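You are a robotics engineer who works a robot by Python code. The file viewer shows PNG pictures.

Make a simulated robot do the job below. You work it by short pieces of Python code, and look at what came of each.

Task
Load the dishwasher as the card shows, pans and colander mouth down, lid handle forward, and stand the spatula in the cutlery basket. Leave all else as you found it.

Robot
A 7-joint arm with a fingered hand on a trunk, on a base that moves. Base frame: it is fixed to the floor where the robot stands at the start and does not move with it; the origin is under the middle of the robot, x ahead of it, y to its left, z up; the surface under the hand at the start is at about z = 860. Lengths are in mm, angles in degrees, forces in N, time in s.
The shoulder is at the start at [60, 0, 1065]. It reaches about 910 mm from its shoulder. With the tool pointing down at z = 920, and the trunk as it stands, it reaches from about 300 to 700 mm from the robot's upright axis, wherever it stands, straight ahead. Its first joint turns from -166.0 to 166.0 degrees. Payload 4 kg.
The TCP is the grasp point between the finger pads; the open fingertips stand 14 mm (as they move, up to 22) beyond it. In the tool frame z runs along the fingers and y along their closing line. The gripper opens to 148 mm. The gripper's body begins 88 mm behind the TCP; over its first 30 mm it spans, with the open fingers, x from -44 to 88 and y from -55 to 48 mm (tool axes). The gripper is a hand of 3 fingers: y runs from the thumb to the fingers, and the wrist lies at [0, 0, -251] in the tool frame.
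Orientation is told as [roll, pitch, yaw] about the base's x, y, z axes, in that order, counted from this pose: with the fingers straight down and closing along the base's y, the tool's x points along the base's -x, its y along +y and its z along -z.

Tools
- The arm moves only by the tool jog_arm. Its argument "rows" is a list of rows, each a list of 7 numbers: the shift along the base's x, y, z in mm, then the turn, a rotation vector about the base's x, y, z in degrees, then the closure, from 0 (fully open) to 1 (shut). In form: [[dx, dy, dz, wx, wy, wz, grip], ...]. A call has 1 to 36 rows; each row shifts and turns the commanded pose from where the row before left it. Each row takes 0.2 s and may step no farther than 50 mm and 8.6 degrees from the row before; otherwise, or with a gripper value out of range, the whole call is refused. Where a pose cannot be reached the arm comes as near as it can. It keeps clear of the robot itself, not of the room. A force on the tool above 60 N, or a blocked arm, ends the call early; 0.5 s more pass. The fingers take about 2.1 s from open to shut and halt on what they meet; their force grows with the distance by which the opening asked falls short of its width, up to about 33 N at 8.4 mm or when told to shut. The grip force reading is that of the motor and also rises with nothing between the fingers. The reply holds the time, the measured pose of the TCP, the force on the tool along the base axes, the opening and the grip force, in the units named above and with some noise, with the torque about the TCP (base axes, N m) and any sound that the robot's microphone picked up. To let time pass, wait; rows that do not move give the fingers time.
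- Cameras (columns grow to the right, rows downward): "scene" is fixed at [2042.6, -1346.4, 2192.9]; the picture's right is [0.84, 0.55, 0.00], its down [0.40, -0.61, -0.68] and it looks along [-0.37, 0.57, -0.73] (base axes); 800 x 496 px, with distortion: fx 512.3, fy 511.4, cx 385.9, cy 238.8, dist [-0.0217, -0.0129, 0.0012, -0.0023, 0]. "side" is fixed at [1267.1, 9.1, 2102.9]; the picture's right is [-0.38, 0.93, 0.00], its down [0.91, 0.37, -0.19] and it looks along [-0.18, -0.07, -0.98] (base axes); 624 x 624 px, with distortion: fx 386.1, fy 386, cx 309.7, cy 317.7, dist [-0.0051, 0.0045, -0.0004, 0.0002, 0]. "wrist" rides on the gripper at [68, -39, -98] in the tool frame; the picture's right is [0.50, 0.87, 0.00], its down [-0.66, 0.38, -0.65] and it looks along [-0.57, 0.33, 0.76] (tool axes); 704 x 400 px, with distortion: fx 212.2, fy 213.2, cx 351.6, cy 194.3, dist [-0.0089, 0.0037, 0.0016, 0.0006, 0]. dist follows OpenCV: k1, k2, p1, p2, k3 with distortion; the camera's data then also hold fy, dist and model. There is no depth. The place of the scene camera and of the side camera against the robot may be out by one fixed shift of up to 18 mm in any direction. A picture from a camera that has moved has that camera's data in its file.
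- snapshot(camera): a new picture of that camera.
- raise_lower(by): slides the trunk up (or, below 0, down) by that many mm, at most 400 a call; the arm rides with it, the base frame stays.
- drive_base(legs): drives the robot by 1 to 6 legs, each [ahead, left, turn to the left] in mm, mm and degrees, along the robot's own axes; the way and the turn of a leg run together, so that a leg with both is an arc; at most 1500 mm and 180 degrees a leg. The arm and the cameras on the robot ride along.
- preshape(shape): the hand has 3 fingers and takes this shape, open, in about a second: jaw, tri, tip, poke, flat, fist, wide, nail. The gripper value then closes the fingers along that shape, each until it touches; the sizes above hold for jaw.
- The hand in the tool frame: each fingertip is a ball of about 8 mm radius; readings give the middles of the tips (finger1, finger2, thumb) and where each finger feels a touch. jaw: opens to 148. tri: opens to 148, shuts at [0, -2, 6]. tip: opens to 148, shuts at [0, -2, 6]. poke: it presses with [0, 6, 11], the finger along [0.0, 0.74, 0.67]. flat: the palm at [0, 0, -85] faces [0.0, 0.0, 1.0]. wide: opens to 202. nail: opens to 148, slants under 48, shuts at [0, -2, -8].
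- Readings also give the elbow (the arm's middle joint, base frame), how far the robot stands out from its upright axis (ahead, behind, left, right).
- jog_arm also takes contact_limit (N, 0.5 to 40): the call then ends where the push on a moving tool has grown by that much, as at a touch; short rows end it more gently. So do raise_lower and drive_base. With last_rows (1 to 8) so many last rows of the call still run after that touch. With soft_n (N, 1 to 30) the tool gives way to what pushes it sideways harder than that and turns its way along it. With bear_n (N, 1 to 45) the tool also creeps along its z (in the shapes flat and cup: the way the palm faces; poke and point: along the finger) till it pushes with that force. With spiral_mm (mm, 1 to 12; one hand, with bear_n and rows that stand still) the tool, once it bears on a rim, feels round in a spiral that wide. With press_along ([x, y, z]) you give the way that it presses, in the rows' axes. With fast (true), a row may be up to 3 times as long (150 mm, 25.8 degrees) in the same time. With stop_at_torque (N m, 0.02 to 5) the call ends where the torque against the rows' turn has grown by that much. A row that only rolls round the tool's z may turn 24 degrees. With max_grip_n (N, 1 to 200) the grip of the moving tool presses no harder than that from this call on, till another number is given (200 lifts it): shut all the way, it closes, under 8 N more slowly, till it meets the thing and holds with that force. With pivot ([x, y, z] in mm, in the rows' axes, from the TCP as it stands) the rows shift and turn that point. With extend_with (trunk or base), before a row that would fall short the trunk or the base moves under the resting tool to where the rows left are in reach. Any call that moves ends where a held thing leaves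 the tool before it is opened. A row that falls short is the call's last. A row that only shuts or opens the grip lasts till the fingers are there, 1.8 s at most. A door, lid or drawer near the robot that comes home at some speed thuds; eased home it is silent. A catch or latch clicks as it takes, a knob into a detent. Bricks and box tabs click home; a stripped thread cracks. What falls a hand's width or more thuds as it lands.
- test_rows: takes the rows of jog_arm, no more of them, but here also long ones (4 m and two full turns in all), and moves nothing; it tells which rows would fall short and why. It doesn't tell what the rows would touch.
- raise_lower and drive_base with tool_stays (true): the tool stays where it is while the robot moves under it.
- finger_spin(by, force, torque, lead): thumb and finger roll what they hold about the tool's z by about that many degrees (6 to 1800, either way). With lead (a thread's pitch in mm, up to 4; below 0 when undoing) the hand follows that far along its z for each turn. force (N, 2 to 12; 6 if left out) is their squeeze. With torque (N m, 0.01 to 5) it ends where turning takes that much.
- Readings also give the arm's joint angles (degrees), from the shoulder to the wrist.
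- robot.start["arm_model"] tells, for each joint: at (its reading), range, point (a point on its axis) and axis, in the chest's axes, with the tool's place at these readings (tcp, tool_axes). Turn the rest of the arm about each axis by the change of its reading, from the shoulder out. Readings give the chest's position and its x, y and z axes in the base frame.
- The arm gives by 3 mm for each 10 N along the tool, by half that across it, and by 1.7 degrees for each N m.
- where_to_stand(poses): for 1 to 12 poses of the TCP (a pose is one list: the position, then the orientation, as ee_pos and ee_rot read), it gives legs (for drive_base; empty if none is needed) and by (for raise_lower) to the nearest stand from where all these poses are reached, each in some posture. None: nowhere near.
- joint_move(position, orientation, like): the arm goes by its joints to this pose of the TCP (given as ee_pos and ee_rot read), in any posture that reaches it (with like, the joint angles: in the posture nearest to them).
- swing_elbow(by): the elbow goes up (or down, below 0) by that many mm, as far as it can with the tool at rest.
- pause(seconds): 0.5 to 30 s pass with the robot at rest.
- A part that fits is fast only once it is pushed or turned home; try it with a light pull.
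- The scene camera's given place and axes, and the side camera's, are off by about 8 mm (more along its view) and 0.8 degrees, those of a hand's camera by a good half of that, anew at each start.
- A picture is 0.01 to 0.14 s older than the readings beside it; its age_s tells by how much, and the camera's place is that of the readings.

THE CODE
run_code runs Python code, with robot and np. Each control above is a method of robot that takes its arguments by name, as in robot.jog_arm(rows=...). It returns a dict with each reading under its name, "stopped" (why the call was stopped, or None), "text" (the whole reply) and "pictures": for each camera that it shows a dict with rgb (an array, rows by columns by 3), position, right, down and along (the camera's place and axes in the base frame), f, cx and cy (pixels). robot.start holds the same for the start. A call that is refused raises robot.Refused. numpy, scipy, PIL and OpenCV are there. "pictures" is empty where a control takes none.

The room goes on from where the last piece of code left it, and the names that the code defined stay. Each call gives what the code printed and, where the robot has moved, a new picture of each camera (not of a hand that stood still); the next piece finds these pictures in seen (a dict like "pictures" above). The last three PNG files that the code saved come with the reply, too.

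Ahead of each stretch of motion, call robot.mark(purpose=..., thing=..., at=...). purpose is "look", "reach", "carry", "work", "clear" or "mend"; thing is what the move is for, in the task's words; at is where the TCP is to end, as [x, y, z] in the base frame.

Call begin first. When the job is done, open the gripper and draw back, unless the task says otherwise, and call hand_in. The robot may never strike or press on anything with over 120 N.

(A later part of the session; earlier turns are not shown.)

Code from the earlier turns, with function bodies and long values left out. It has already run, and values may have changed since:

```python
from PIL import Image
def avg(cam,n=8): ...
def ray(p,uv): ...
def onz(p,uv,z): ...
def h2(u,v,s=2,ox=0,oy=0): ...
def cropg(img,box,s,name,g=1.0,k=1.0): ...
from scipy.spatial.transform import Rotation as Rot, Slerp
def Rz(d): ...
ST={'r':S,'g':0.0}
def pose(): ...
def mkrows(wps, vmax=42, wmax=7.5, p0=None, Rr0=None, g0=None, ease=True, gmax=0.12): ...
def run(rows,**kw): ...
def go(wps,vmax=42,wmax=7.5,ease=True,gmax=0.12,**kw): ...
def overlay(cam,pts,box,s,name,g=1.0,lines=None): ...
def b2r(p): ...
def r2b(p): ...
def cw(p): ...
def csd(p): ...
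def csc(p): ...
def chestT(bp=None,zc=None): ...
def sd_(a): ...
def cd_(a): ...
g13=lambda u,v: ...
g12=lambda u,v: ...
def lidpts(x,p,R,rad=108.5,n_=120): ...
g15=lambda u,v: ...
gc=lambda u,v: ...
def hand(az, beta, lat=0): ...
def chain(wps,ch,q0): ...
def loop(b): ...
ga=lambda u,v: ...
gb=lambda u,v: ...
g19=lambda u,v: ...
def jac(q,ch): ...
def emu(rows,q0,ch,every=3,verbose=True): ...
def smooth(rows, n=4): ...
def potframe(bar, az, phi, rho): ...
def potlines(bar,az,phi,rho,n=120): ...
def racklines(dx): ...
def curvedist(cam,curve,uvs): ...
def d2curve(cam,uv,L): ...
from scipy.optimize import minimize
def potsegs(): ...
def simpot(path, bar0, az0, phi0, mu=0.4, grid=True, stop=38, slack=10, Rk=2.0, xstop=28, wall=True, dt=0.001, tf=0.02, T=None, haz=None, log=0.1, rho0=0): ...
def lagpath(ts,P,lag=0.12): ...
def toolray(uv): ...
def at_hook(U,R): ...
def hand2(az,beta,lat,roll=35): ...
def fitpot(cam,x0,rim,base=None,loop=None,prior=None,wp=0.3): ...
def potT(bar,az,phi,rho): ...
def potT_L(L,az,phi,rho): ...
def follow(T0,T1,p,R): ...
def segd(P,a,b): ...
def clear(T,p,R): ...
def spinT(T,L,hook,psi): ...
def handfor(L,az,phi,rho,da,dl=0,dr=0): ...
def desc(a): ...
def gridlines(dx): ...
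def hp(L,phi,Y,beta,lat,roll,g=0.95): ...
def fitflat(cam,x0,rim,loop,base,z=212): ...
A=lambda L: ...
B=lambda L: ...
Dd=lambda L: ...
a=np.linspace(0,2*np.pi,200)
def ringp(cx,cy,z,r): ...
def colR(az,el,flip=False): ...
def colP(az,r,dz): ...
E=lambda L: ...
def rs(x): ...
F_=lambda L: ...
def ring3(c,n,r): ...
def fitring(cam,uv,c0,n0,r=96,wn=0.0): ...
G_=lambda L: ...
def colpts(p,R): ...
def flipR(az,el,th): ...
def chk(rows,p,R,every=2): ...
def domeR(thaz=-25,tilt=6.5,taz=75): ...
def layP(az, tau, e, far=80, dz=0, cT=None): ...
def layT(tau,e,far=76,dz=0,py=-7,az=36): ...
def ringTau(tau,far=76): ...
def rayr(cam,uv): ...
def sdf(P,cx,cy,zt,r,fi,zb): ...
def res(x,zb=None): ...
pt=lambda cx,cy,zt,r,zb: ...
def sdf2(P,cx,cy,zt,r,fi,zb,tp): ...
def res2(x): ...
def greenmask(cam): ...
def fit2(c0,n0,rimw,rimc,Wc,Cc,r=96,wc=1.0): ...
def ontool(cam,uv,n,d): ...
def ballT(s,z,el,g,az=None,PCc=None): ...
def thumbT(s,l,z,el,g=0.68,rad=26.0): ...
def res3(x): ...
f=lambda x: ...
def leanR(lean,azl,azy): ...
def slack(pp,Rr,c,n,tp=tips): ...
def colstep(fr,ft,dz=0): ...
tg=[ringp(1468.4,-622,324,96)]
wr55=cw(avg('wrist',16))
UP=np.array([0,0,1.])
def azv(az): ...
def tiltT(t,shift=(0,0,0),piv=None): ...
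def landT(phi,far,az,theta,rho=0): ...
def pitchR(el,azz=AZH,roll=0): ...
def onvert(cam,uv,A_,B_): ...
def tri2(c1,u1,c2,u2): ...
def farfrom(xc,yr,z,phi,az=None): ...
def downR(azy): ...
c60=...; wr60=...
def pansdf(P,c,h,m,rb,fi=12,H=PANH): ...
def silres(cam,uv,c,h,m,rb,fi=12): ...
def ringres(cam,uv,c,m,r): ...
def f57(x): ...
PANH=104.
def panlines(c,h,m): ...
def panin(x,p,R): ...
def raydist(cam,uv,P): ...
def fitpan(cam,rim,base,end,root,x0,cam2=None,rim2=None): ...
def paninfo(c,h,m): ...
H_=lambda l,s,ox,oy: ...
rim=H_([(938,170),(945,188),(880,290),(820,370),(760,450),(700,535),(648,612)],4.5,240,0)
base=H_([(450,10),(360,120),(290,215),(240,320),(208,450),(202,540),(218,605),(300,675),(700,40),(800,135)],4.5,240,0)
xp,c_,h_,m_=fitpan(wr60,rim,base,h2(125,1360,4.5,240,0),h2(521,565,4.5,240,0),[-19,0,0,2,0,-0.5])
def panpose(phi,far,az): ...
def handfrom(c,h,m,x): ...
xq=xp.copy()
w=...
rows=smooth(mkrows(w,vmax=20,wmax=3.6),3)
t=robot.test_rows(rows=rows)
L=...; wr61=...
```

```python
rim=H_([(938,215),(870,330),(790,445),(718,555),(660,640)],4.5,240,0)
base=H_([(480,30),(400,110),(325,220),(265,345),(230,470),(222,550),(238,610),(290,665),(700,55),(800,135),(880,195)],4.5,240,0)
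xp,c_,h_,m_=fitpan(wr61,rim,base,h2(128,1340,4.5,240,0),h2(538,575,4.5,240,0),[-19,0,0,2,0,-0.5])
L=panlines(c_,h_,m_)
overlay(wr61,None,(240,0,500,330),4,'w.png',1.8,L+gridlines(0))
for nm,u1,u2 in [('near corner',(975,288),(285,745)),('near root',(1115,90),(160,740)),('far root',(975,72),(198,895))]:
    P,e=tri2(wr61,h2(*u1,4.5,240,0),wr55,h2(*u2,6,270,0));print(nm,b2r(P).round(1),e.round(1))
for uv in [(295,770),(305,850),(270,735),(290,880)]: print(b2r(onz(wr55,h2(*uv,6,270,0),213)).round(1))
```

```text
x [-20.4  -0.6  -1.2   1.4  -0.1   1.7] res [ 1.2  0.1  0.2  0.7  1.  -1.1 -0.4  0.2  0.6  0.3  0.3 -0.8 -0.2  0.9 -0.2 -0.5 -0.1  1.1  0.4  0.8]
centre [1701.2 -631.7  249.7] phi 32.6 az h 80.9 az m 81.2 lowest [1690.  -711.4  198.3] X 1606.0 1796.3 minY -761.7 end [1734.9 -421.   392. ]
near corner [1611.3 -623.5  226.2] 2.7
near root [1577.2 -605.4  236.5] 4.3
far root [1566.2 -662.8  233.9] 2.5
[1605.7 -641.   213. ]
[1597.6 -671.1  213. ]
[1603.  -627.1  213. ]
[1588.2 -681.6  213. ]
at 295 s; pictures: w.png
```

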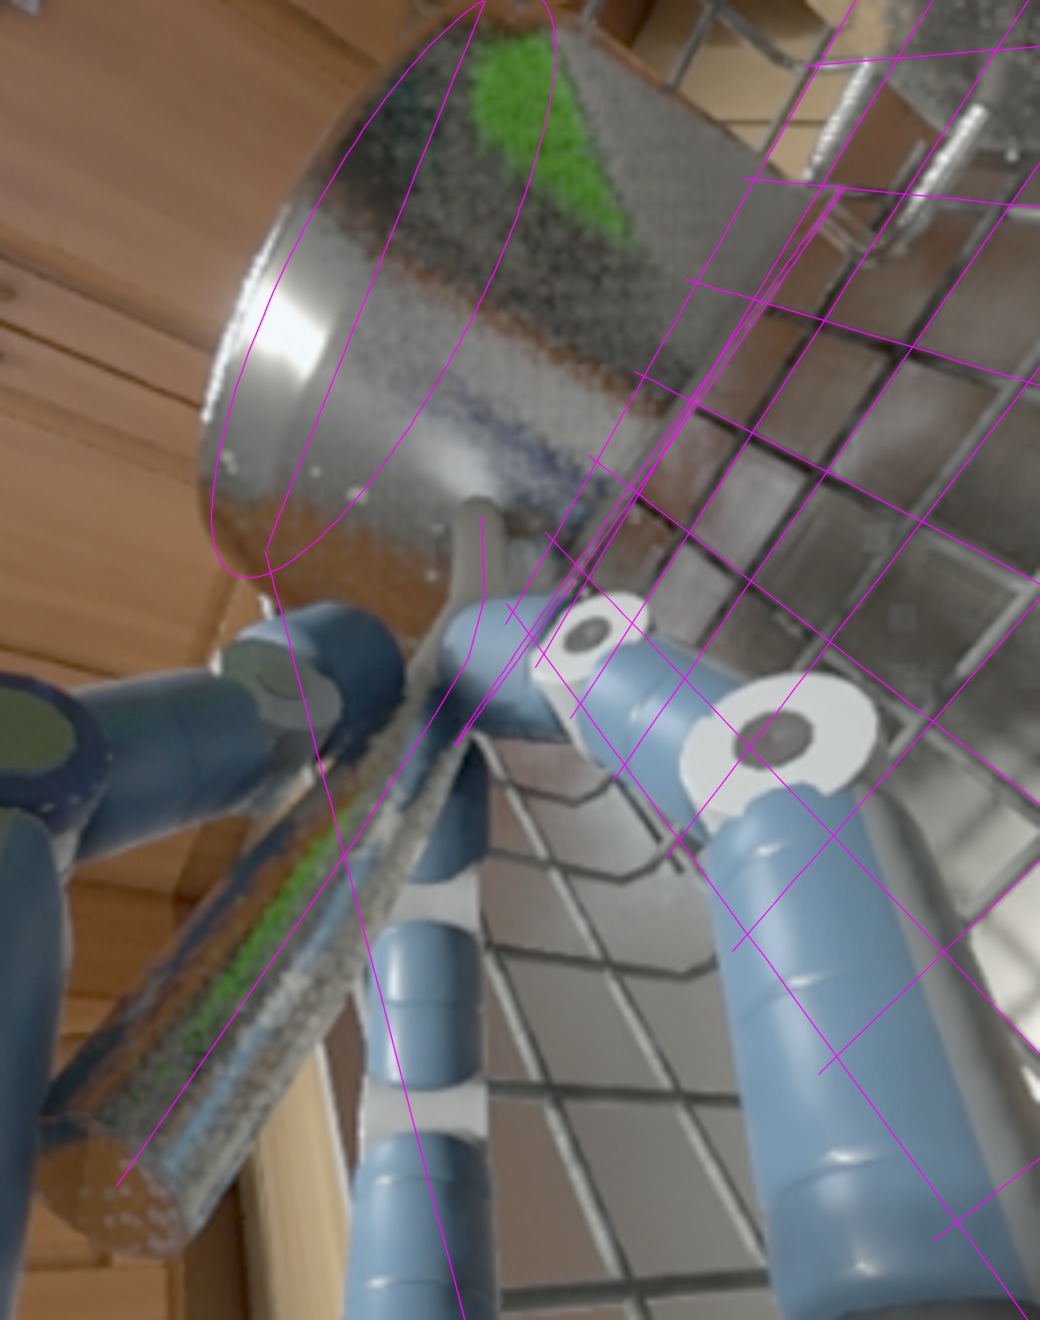

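```python
def lowT(phi,far,az,theta,rho=0,yp=0,sl=1.4):
    c,h,m=panpose(phi,far,az);Rr=np.c_[np.cross(m,-h),m,-h]
    Rh=Rr@Rz(rho)@Rot.from_rotvec(np.radians([theta,0,0])).as_matrix().T
    return c+(174.5+sl)*h-7*m-Rh@[0,yp,5.2],Rh
p,R=pose();print(b2r(p))
w=[(*lowT(31.3,(1692.5,-714,198.3),81,-19,1.2,1.7),1),(*lowT(25,(1692,-722,198.3),80,-1,1,1),1),(*lowT(19,(1690.5,-730,198.5),79.5,15,0,2),1),(*lowT(13,(1689.5,-737,198.7),79,30,0,4),0.943)]
for x in w: desc(x)
desc(lowT(0.5,(1687,-743,202),78.5,56,10,9));desc(lowT(0.5,(1687,-743,202),78.5,56,-10,9))
rows=mkrows(w,vmax=10,wmax=3.0);n=len(rows);print(n)
g_=np.array([r_[6] for r_ in rows]);k=int(np.argmax(g_<0.995))
for i,r_ in enumerate(rows): r_[6]=1.0 if i<k else 0.943
emu(rows,ST['r']['joint angles'],chestT(),3)
t=robot.test_rows(rows=rows);print(t['text'],k)
```

```text
[1724.71088336 -484.43516474  353.        ]
[1729. -484.  348.] wrist [1769. -242.  402.] d 340.0 beta 37.0 lat 75.0 cam [1675. -386.  406.] f2 base [1784. -401.  344.] f1 base [1705. -387.  343.]
[1735. -478.  322.] wrist [1775. -253.  424.] d 339.0 beta 21.0 lat 64.0 cam [1680. -393.  397.] f2 base [1790. -397.  337.] f1 base [1712. -382.  336.]
[1737. -477.  298.] wrist [1775. -272.  438.] d 350.0 beta 15.0 lat 55.0 cam [1681. -406.  385.] f2 base [1793. -399.  327.] f1 base [1714. -385.  327.]
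[1740. -478.  273.] wrist [1775. -298.  444.] d 369.0 beta 12.0 lat 46.0 cam [1682. -421.  368.] f2 base [1795. -406.  316.] f1 base [1716. -391.  316.]
[1739. -481.  221.] wrist [1731. -338.  427.] d 399.0 beta -2.0 lat 35.0 cam [1660. -443.  310.] f2 base [1781. -420.  287.] f1 base [1704. -404.  273.]
[1742. -482.  221.] wrist [1805. -353.  427.] d 434.0 beta 17.0 lat 31.0 cam [1698. -451.  334.] f2 base [1804. -425.  273.] f1 base [1727. -409.  287.]
12
0 [1729. -484.  349.] q [ -79.   99.  -43.  117.   53.  -46. -125.] elb [1959.  -69.  602.] d 405.0 err 0.0
3 [1735. -480.  329.] q [ -76.   94.  -42.  119.   41.  -43. -123.] elb [1959.  -87.  632.] d 400.0 err 0.0
6 [1737. -477.  308.] q [ -71.   89.  -41.  118.   29.  -40. -121.] elb [1952. -114.  662.] d 401.0 err 0.0
9 [1739. -477.  285.] q [ -64.   84.  -39.  116.   18.  -36. -121.] elb [1936. -148.  690.] d 411.0 err 0.0
11 [1741. -478.  273.] q [ -61.   82.  -38.  114.   13.  -33. -120.] elb [1924. -166.  701.] d 420.0 err 0.0
every row is in reach
fingertips at the last pose, as now bent (base frame): [[1770.0, -292.0, 265.0], [1790.0, -294.0, 265.0], [1779.0, -305.0, 279.0]] 8
at 295 s; pictures: scene, wrist, side
```

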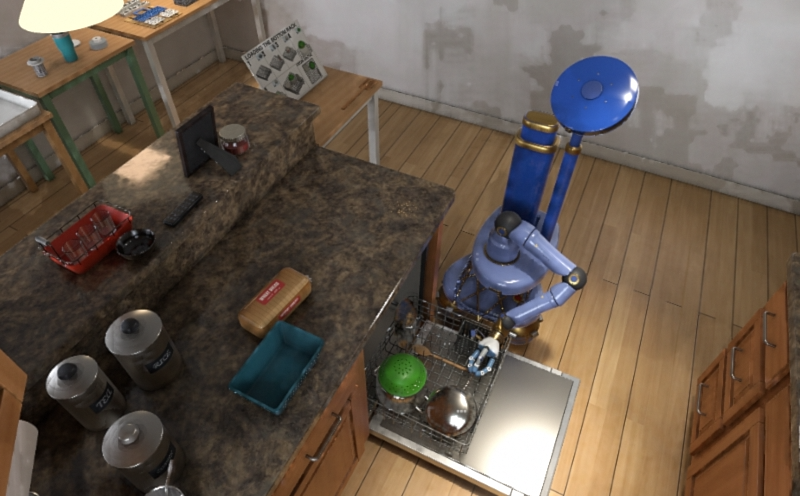

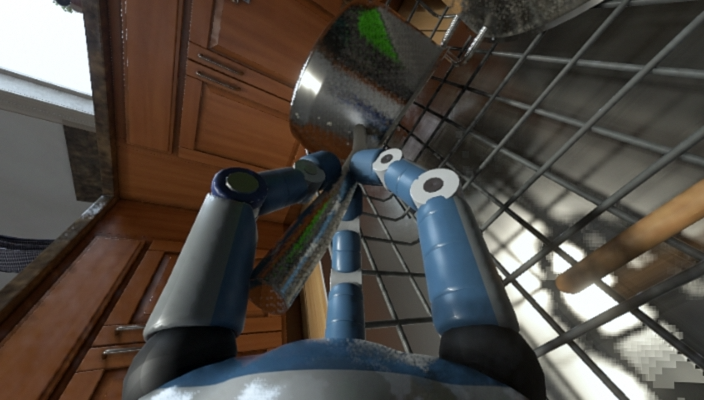

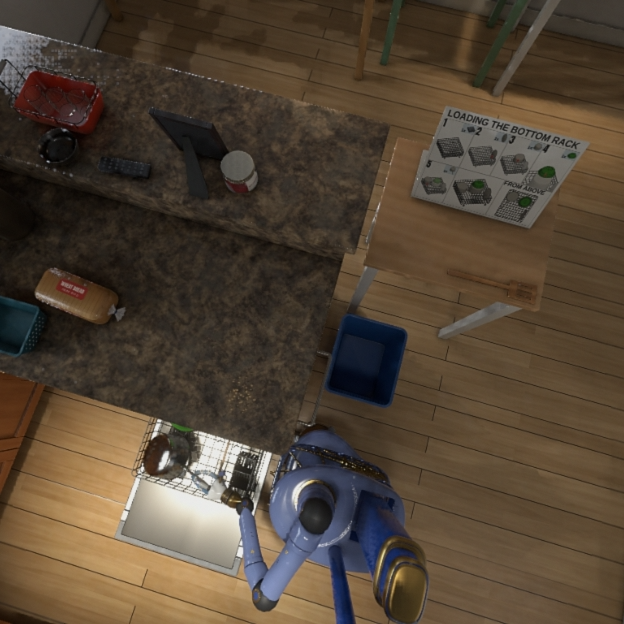

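```python
def lowT(phi,far,az,theta,rho=0,yp=0,lat=0,sl=1.4):
    c,h,m=panpose(phi,far,az);Rr=np.c_[np.cross(m,-h),m,-h]
    Rh=Rot.from_rotvec(-m*np.radians(lat)).as_matrix()@Rr@Rz(rho)@Rot.from_rotvec(np.radians([theta,0,0])).as_matrix().T
    return c+(174.5+sl)*h-7*m-Rh@[0,yp,5.2],Rh
w=[(*lowT(31.7,(1696.5,-713,199.5),83,-20,1.2,1.7,0.6),1),(*lowT(25,(1695.5,-722,198.3),82.5,-1,1,1,2),1),(*lowT(19,(1694.5,-730,198.5),82,15,0,2,4),1),(*lowT(13,(1693.5,-737,198.7),81.5,30,0,4,5),0.943)]
for x in w: desc(x)
rows0=mkrows(w[:1],vmax=4.5,wmax=1.2,ease=False)
rows=mkrows(w[1:],vmax=9,wmax=3.0,p0=w[0][0],Rr0=w[0][1],g0=1)
g_=np.array([r_[6] for r_ in rows]);k=int(np.argmax(g_<0.995))
for i,r_ in enumerate(rows): r_[6]=1.0 if i<k else 0.943
rows=rows0+rows;print(len(rows))
robot.mark(purpose='carry',thing='saucepan',at=[float(v) for v in w[-1][0]])
r=run(rows,contact_limit=16)
wr62=cw(avg('wrist',4));c62=csc(avg('scene',4));p,R=pose()
L=panlines(*panpose(13,(1693.5,-737,198.7),81.5))
overlay(wr62,None,(150,0,600,400),3,'w.png',1.6,L)
overlay(c62,None,(390,290,530,460),7,'c.png',1.4,L);
```

```text
[1725. -483.  351.] wrist [1754. -239.  402.] d 332.0 beta 30.0 lat 76.0 cam [1667. -387.  407.] f2 base [1776. -397.  346.] f1 base [1696. -387.  344.]
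[1728. -477.  322.] wrist [1749. -248.  424.] d 327.0 beta 12.0 lat 65.0 cam [1666. -396.  396.] f2 base [1777. -391.  337.] f1 base [1697. -383.  335.]
[1730. -475.  298.] wrist [1742. -267.  438.] d 334.0 beta 5.0 lat 56.0 cam [1665. -410.  384.] f2 base [1776. -392.  328.] f1 base [1696. -386.  326.]
[1732. -476.  273.] wrist [1741. -292.  444.] d 354.0 beta 3.0 lat 47.0 cam [1665. -426.  367.] f2 base [1776. -398.  316.] f1 base [1697. -393.  315.]
15
t 297.9 stop: stopped in row 11: the held thing left the tool; the commanded pose is now the measured one pos [1769.2, -291.6, 313.4] rot [-62.8, -1.4, 1.0] F [-0.5, -0.8, 0.7] M [0.02, -0.01, 0.0] open 0.2 gf 0.1
  q [-71.0, 92.4, -42.6, 121.7, 25.6, -50.1, -115.7] elbow [1952.1, 90.6, 637.3] base [1626.0, 251.4, -84.5] trunk [-114.0, 476.0]
   {'stopped': 'stopped in row 11: the held thing left the tool; the commanded pose is now the measured one', 'time_s': 297.9, 'ee_pos': [1769.2, -291.6, 313.4], 'ee_rot': [-62.8, -1.4, 1.0], 'wrist_force': [-0.5, -0.8, 0.7], 'moment': [0.02, -0.01, 0.0], 'opening': 0.2, 'grip_force': 0.1, 'shape': 'jaw', 'fingertips': [[6.0, 4.4, 6.5], [-7.5, 2.4, 6.7], [0.2, -8.6, 5.1]], 'joint angles': [-71.0, 92.4, -42.6, 121.7, 25.6, -50.1, -115.7], 'elbow': [1952.1, 90.6, 637.3], "joints allow a turn about the tool's z of": [360.0, -100.0], 'trunk travel left (down, up)': [-114.0, 476.0], 'robot x, y, heading': [1626.0, 251.4, -84.5], 'stands out': [575.0, 328.0, 386.0, 306.0], 'chest position': [1624.8, 252.6, 678.7], 'chest axes': [[0.0974, -0.9952, 0.0], [0.9952, 0.0974, -0.0002], [0.0002, 0.0, 1.0]], 'stops so far': 1, 'stopped in row 11': 'the held thing left the tool; the commanded pose is now the measured one'}
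time_s: 297.9
ee_pos: [1769.2, -291.6, 313.4]
ee_rot: [-62.8, -1.4, 1.0]
wrist_force: [-0.5, -0.8, 0.7]
moment: [0.02, -0.01, 0.0]
opening: 0.2
grip_force: 0.1
shape: jaw
fingertips: [[6.0, 4.4, 6.5], [-7.5, 2.4, 6.7], [0.2, -8.6, 5.1]]
joint angles: [-71.0, 92.4, -42.6, 121.7, 25.6, -50.1, -115.7]
elbow: [1952.1, 90.6, 637.3]
joints allow a turn about the tool's z of: [360.0, -100.0]
trunk travel left (down, up): [-114.0, 476.0]
robot x, y, heading: [1626.0, 251.4, -84.5]
stands out: [575.0, 328.0, 386.0, 306.0]
chest position: [1624.8, 252.6, 678.7]
chest axes: [[0.0974, -0.9952, 0.0], [0.9952, 0.0974, -0.0002], [0.0002, 0.0, 1.0]]
stops so far: 1
stopped in row 11: the held thing left the tool; the commanded pose is now the measured one
at 298 s; pictures: scene, wrist, side, w.png, c.png
```

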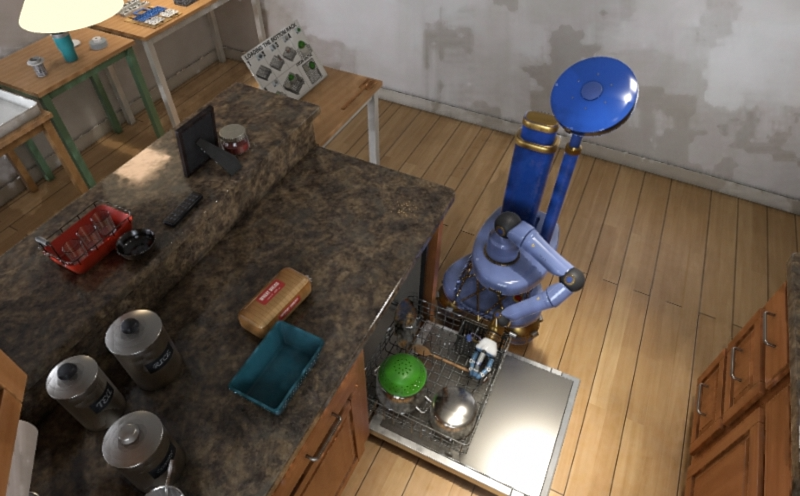

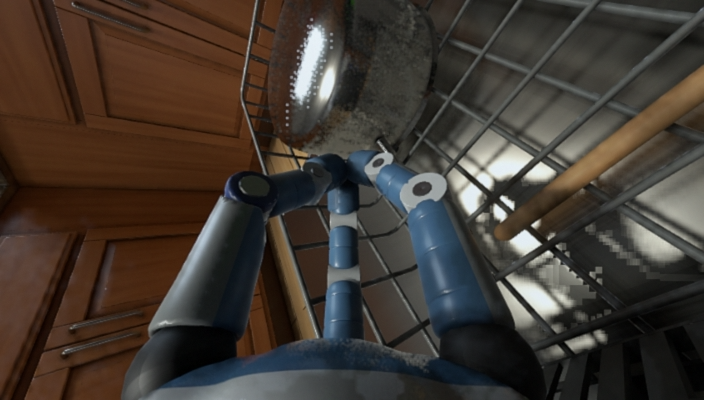

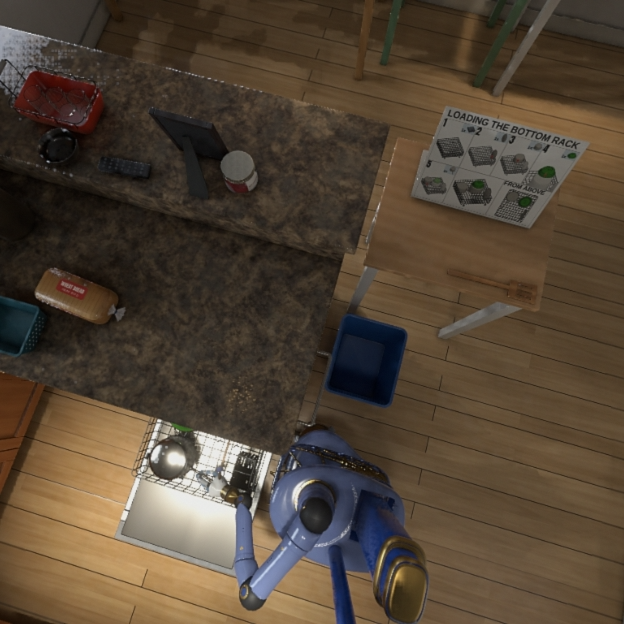

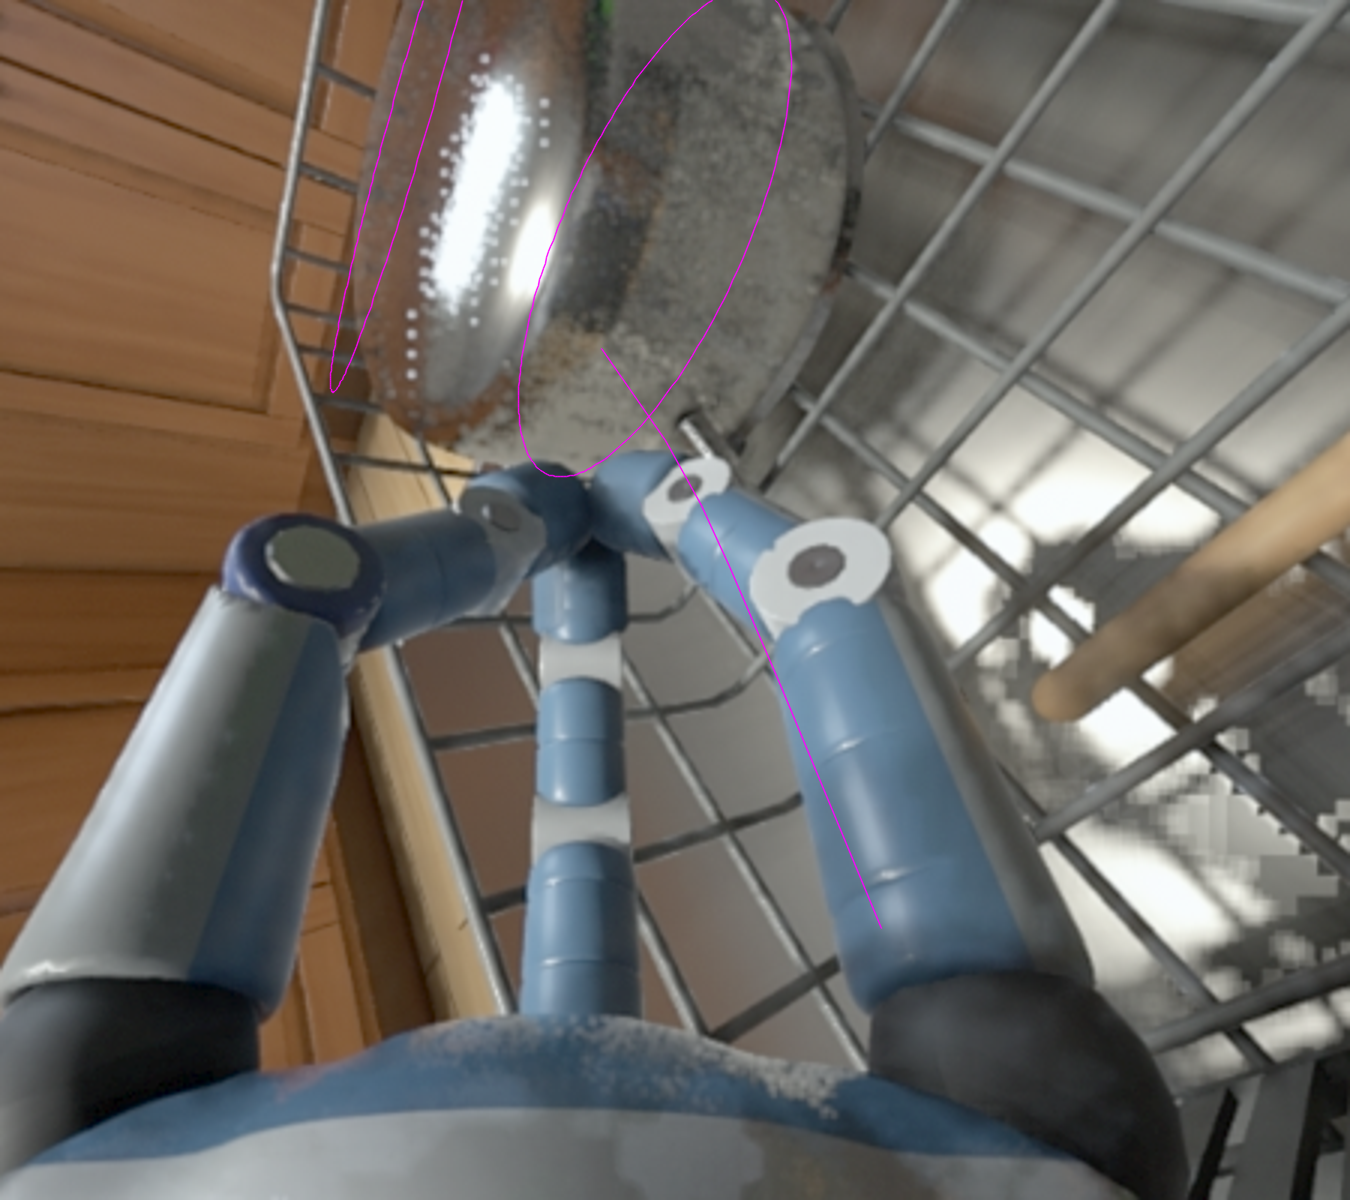

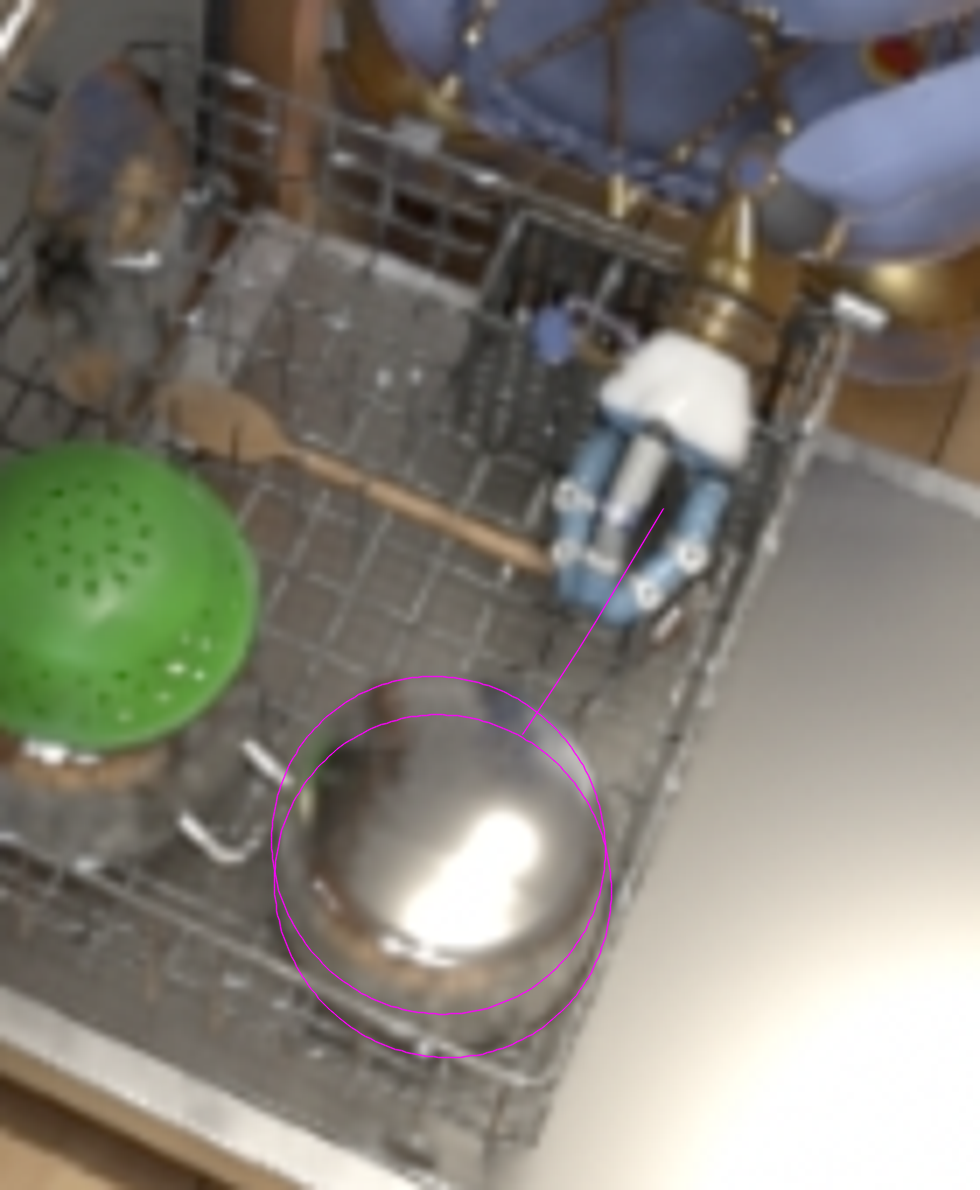

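```python
wr62=cw(avg('wrist',12));c62=csc(avg('scene',16));s62=csd(avg('side',16))
cropg(wr62['rgb'],(230,0,480,220),5,'w.png',1.6)
im=np.hstack([overlay(c62,None,(410,340,510,450),8,None,1.4),overlay(s62,None,(130,410,260,520),8,None,1.0)]);Image.fromarray(im).save('c.png')
```

```text
at 298 s; pictures: w.png, c.png
```

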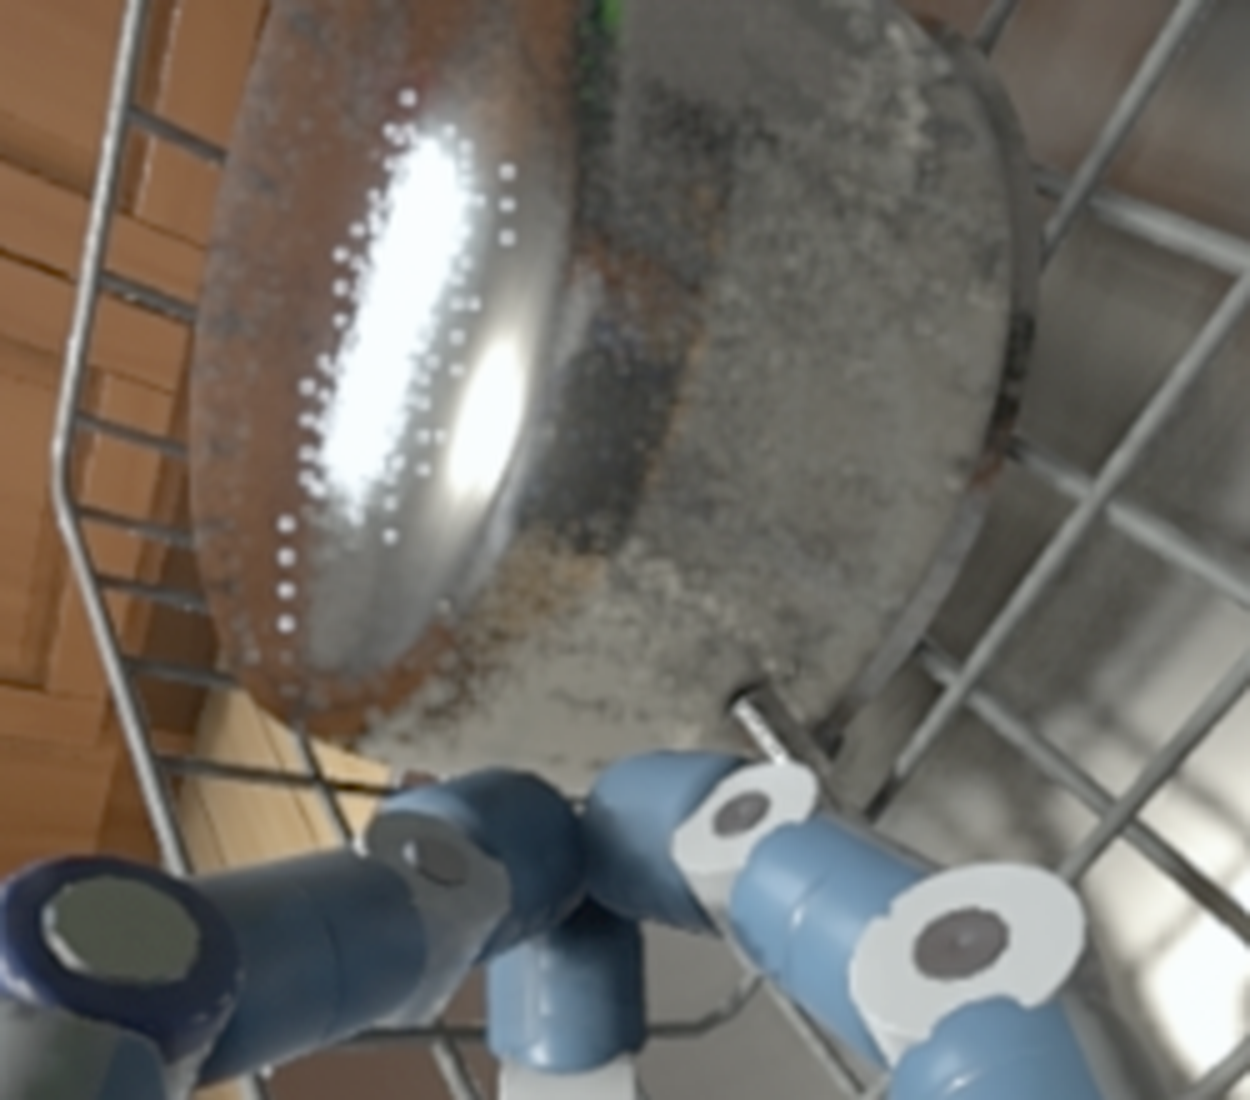

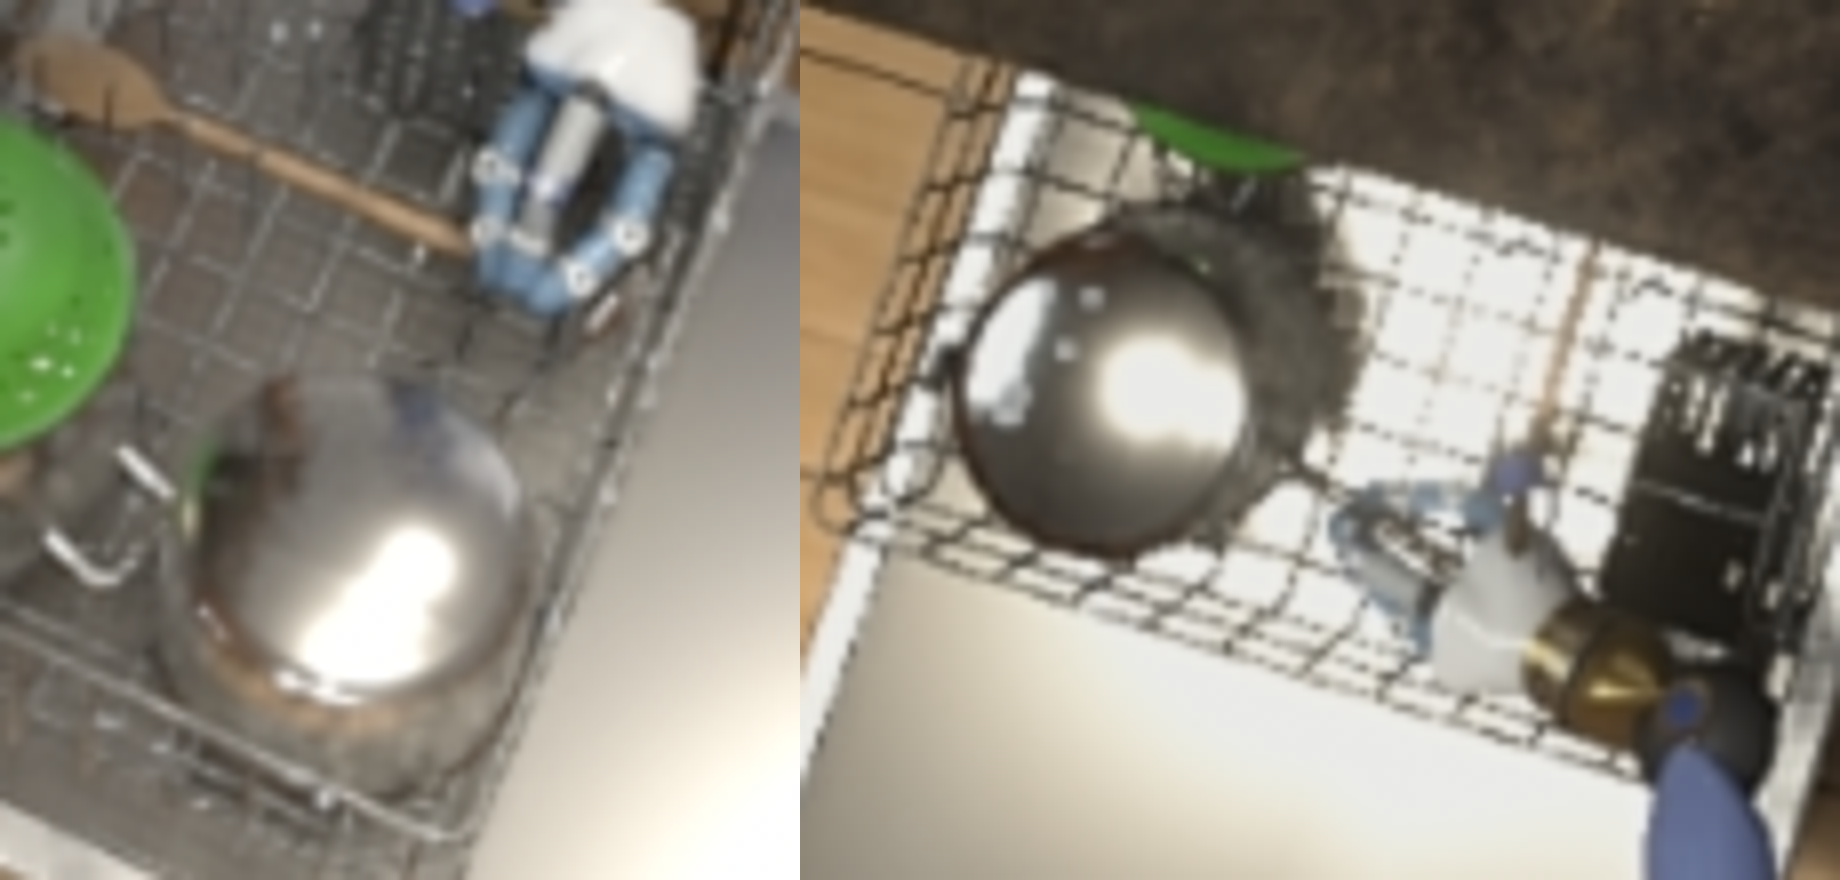

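```python
rim=H_([(930,18),(985,55),(1020,130),(1040,220),(1035,330),(1010,440),(975,540),(925,635),(850,725)],5,230,0)
base=H_([(272,5),(235,130),(205,260),(188,400),(190,530),(210,630),(245,690),(300,728),(400,770)],5,230,0)
rootu=np.array(h2(748,695,5,230,0))
bs=H_([(952,390),(965,330),(1000,280),(1060,240),(960,450),(1000,510),(1060,550),(1110,560)],8,130-100,410)
def posef(x):
    m=np.array([x[3]/100,x[4]/100,-1]);m/=np.linalg.norm(m);h=azv(x[5]);h=h-(h@m)*m;h/=np.linalg.norm(h);return r2b(x[:3]),r2b(h),r2b(m)
def sil_far(cam,uv,c,h,m):
    o=np.array(cam['position']);D=ray(cam,uv);d0=np.linalg.norm(c-o);t_=np.linspace(d0-200,d0+120,500);return pansdf(o+D[:,None]*t_[None,:,None],c,h,m,91.2,12.6).min(1)
def f(x):
    c,h,m=posef(x);return np.r_[ringres(wr62,rim,c+m*-1.5,m,95.5),silres(wr62,base,c,h,m,91.2,12.6),raydist(wr62,rootu,c+91*h-26.3*m),sil_far(s62,bs,c,h,m)*0.25]
o=minimize(lambda x:np.sum(f(x)**2),[1706,-640,203,0,0,75],method='Powell',options=dict(xtol=0.02,ftol=1e-4));print(o.x.round(1),f(o.x).round(1))
c_,h_,m_=posef(o.x);paninfo(c_,h_,m_);L=panlines(c_,h_,m_)
overlay(wr62,None,(200,0,600,400),3.2,'w.png',1.6,L+gridlines(0))
im=np.hstack([overlay(c62,None,(410,340,510,450),8,None,1.4,L),overlay(s62,None,(130,410,260,520),8,None,1.0,L)]);Image.fromarray(im).save('c.png')
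```

```text
[1704.6 -641.7  201.1    1.6   -3.4   73.2] [ 0.1  0.6  0.3  0.1  0.2  0.5  0.4  1.1  1.2  0.4 -0.3 -0.1  0.1  0.3  0.5 -0.3 -1.9  2.6  1.1  1.4  1.8  1.4  0.6  0.8 -0.4 -0.7 -0.8]
centre [1704.6 -641.7  201.1] phi 2.2 az h 73.2 az m -64.2 lowest [1661.9 -556.4  197.5] X 1609.1 1800.1 minY -737.1 end [1778.7 -396.1  199. ]
at 298 s; pictures: w.png, c.png
```

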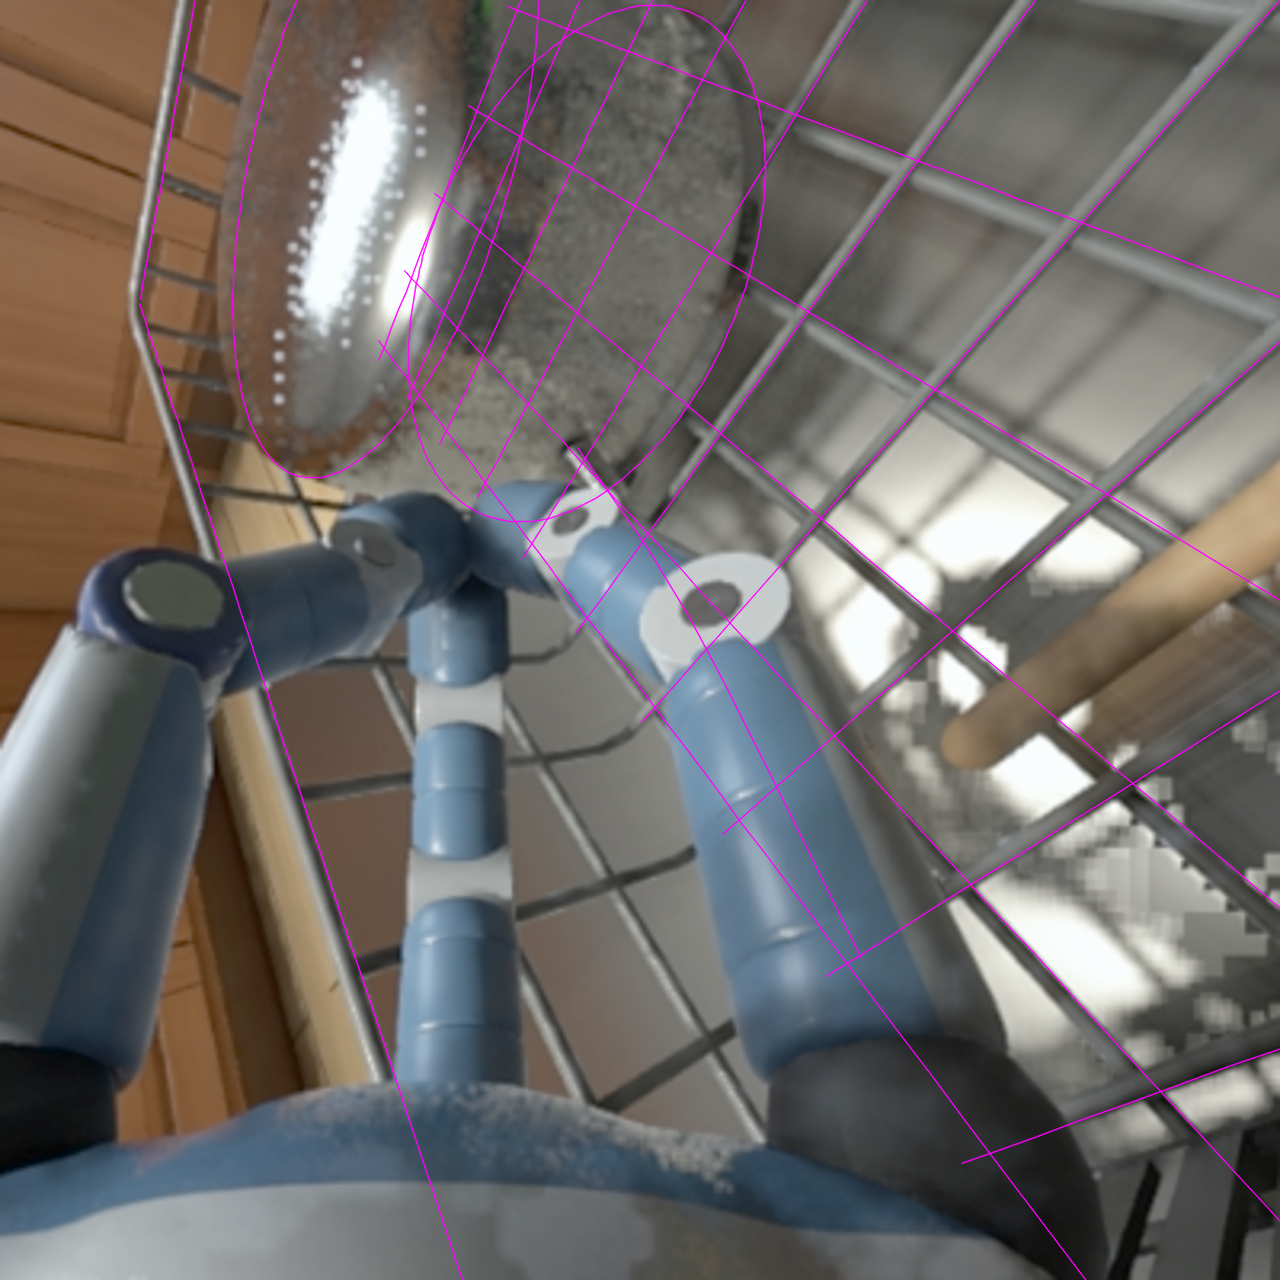

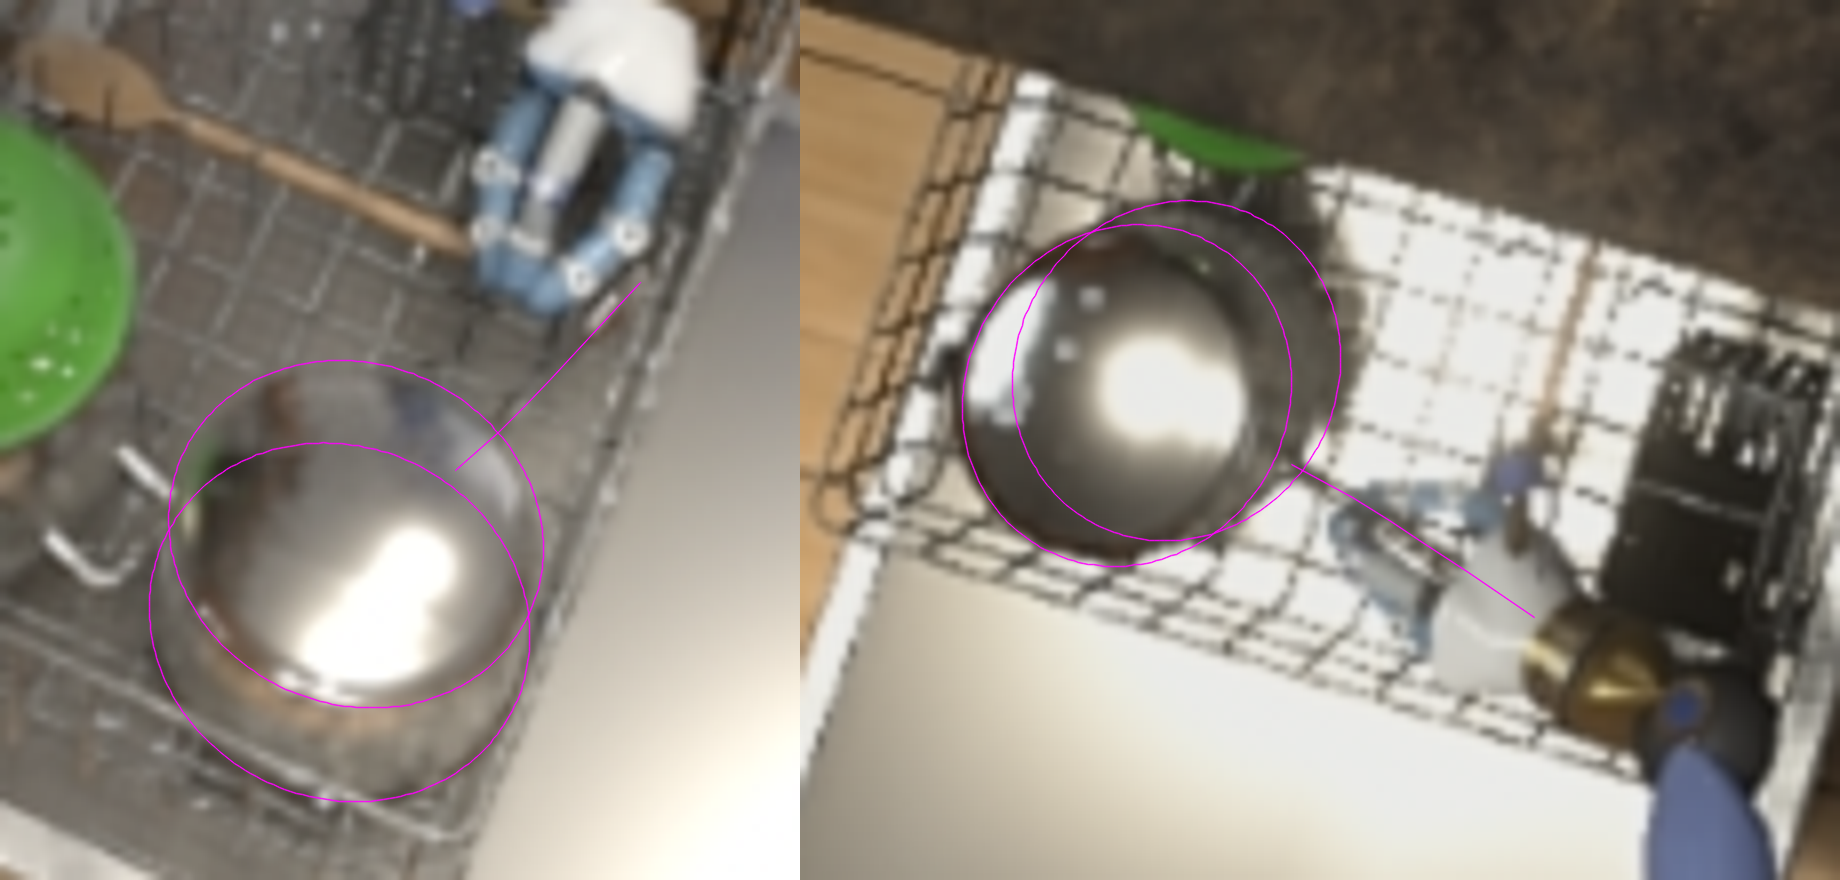

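```python
ST['g']=1.0
Rp=colR(90,40)
w=[(r2b([1706,-505,275]),Rp,1),(r2b([1699,-528,252]),Rp,1)]
rows=mkrows(w,vmax=24,wmax=5);emu(rows,ST['r']['joint angles'],chestT(),2)
robot.mark(purpose='mend',thing='saucepan',at=[float(v) for v in r2b([1699,-550,252])])
r=run(rows)
r=go([(r2b([1699,-550,252]),Rp,1)],vmax=4.5,ease=False,contact_limit=10)
wr63=cw(avg('wrist',8));c63=csc(avg('scene',12));s63=csd(avg('side',12))
L=panlines(*posef([1705,-657,202,0,0,76]))
overlay(wr63,None,(150,0,600,400),3,'w.png',1.6,L)
im=np.hstack([overlay(c63,None,(370,340,510,450),7,None,1.4,L+tg),overlay(s63,None,(130,410,260,520),7,None,1.0,L)]);Image.fromarray(im).save('c.png')
```

```text
0 [1723. -478.  308.] q [ -69.   92.  -43.  121.   21.  -51. -115.] elb [1945. -125.  641.] d 387.0 err 0.0
2 [1709. -496.  285.] q [ -61.   90.  -45.  117.    6.  -51. -113.] elb [1921. -169.  650.] d 406.0 err 0.0
4 [1699. -521.  258.] q [ -55.   93.  -45.  110.   -0.  -48. -113.] elb [1899. -196.  638.] d 440.0 err 0.0
5 [1697. -528.  252.] q [ -54.   93.  -45.  108.   -0.  -47. -113.] elb [1894. -199.  633.] d 449.0 err 0.0
t 300.1 stop: None pos [1743.8, -348.4, 249.9] rot [-50.4, 0.1, 6.0] F [1.0, -0.6, -0.3] M [0.02, 0.0, 0.04] open 0.2 gf 32.6
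  q [-54.1, 93.9, -45.4, 107.6, 0.5, -47.4, -112.4] elbow [1906.4, -0.6, 630.7] base [1626.0, 251.5, -84.5] trunk [-114.0, 476.0]
   {'stopped': None, 'time_s': 300.1, 'ee_pos': [1743.8, -348.4, 249.9], 'ee_rot': [-50.4, 0.1, 6.0], 'wrist_force': [1.0, -0.6, -0.3], 'moment': [0.02, 0.0, 0.04], 'opening': 0.2, 'grip_force': 32.6, 'shape': 'jaw', 'fingertips': [[4.1, 4.0, 6.4], [-6.0, 3.2, 6.8], [0.0, -3.8, 4.2]], 'joint angles': [-54.1, 93.9, -45.4, 107.6, 0.5, -47.4, -112.4], 'elbow': [1906.4, -0.6, 630.7], "joints allow a turn about the tool's z of": [360.0, -60.0], 'trunk travel left (down, up)': [-114.0, 476.0], 'robot x, y, heading': [1626.0, 251.5, -84.5], 'stands out': [625.0, 328.0, 336.0, 306.0], 'chest position': [1624.7, 252.6, 678.6], 'chest axes': [[0.0974, -0.9952, -0.0001], [0.9952, 0.0974, -0.0002], [0.0002, 0.0, 1.0]], 'stops so far': 1}
t 301.6 stop: None pos [1748.1, -366.6, 253.2] rot [-49.7, -0.1, 5.9] F [-0.2, 1.5, -0.2] M [0.01, -0.01, -0.03] open 0.2 gf 33.1
  q [-51.7, 92.9, -46.2, 104.0, -3.0, -44.6, -111.5] elbow [1897.8, -11.7, 635.4] base [1626.0, 251.5, -84.5] trunk [-114.0, 476.0]
   {'stopped': None, 'time_s': 301.6, 'ee_pos': [1748.1, -366.6, 253.2], 'ee_rot': [-49.7, -0.1, 5.9], 'wrist_force': [-0.2, 1.5, -0.2], 'moment': [0.01, -0.01, -0.03], 'opening': 0.2, 'grip_force': 33.1, 'shape': 'jaw', 'fingertips': [[4.1, 4.0, 6.4], [-6.0, 3.2, 6.8], [0.0, -3.8, 4.2]], 'joint angles': [-51.7, 92.9, -46.2, 104.0, -3.0, -44.6, -111.5], 'elbow': [1897.8, -11.7, 635.4], "joints allow a turn about the tool's z of": [360.0, -70.0], 'trunk travel left (down, up)': [-114.0, 476.0], 'robot x, y, heading': [1626.0, 251.5, -84.5], 'stands out': [645.0, 328.0, 328.0, 306.0], 'chest position': [1624.7, 252.6, 678.6], 'chest axes': [[0.0973, -0.9953, 0.0], [0.9953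, 0.0973, -0.0001], [0.0001, 0.0, 1.0]], 'stops so far': 1}
at 302 s; pictures: scene, wrist, side, w.png, c.png
```

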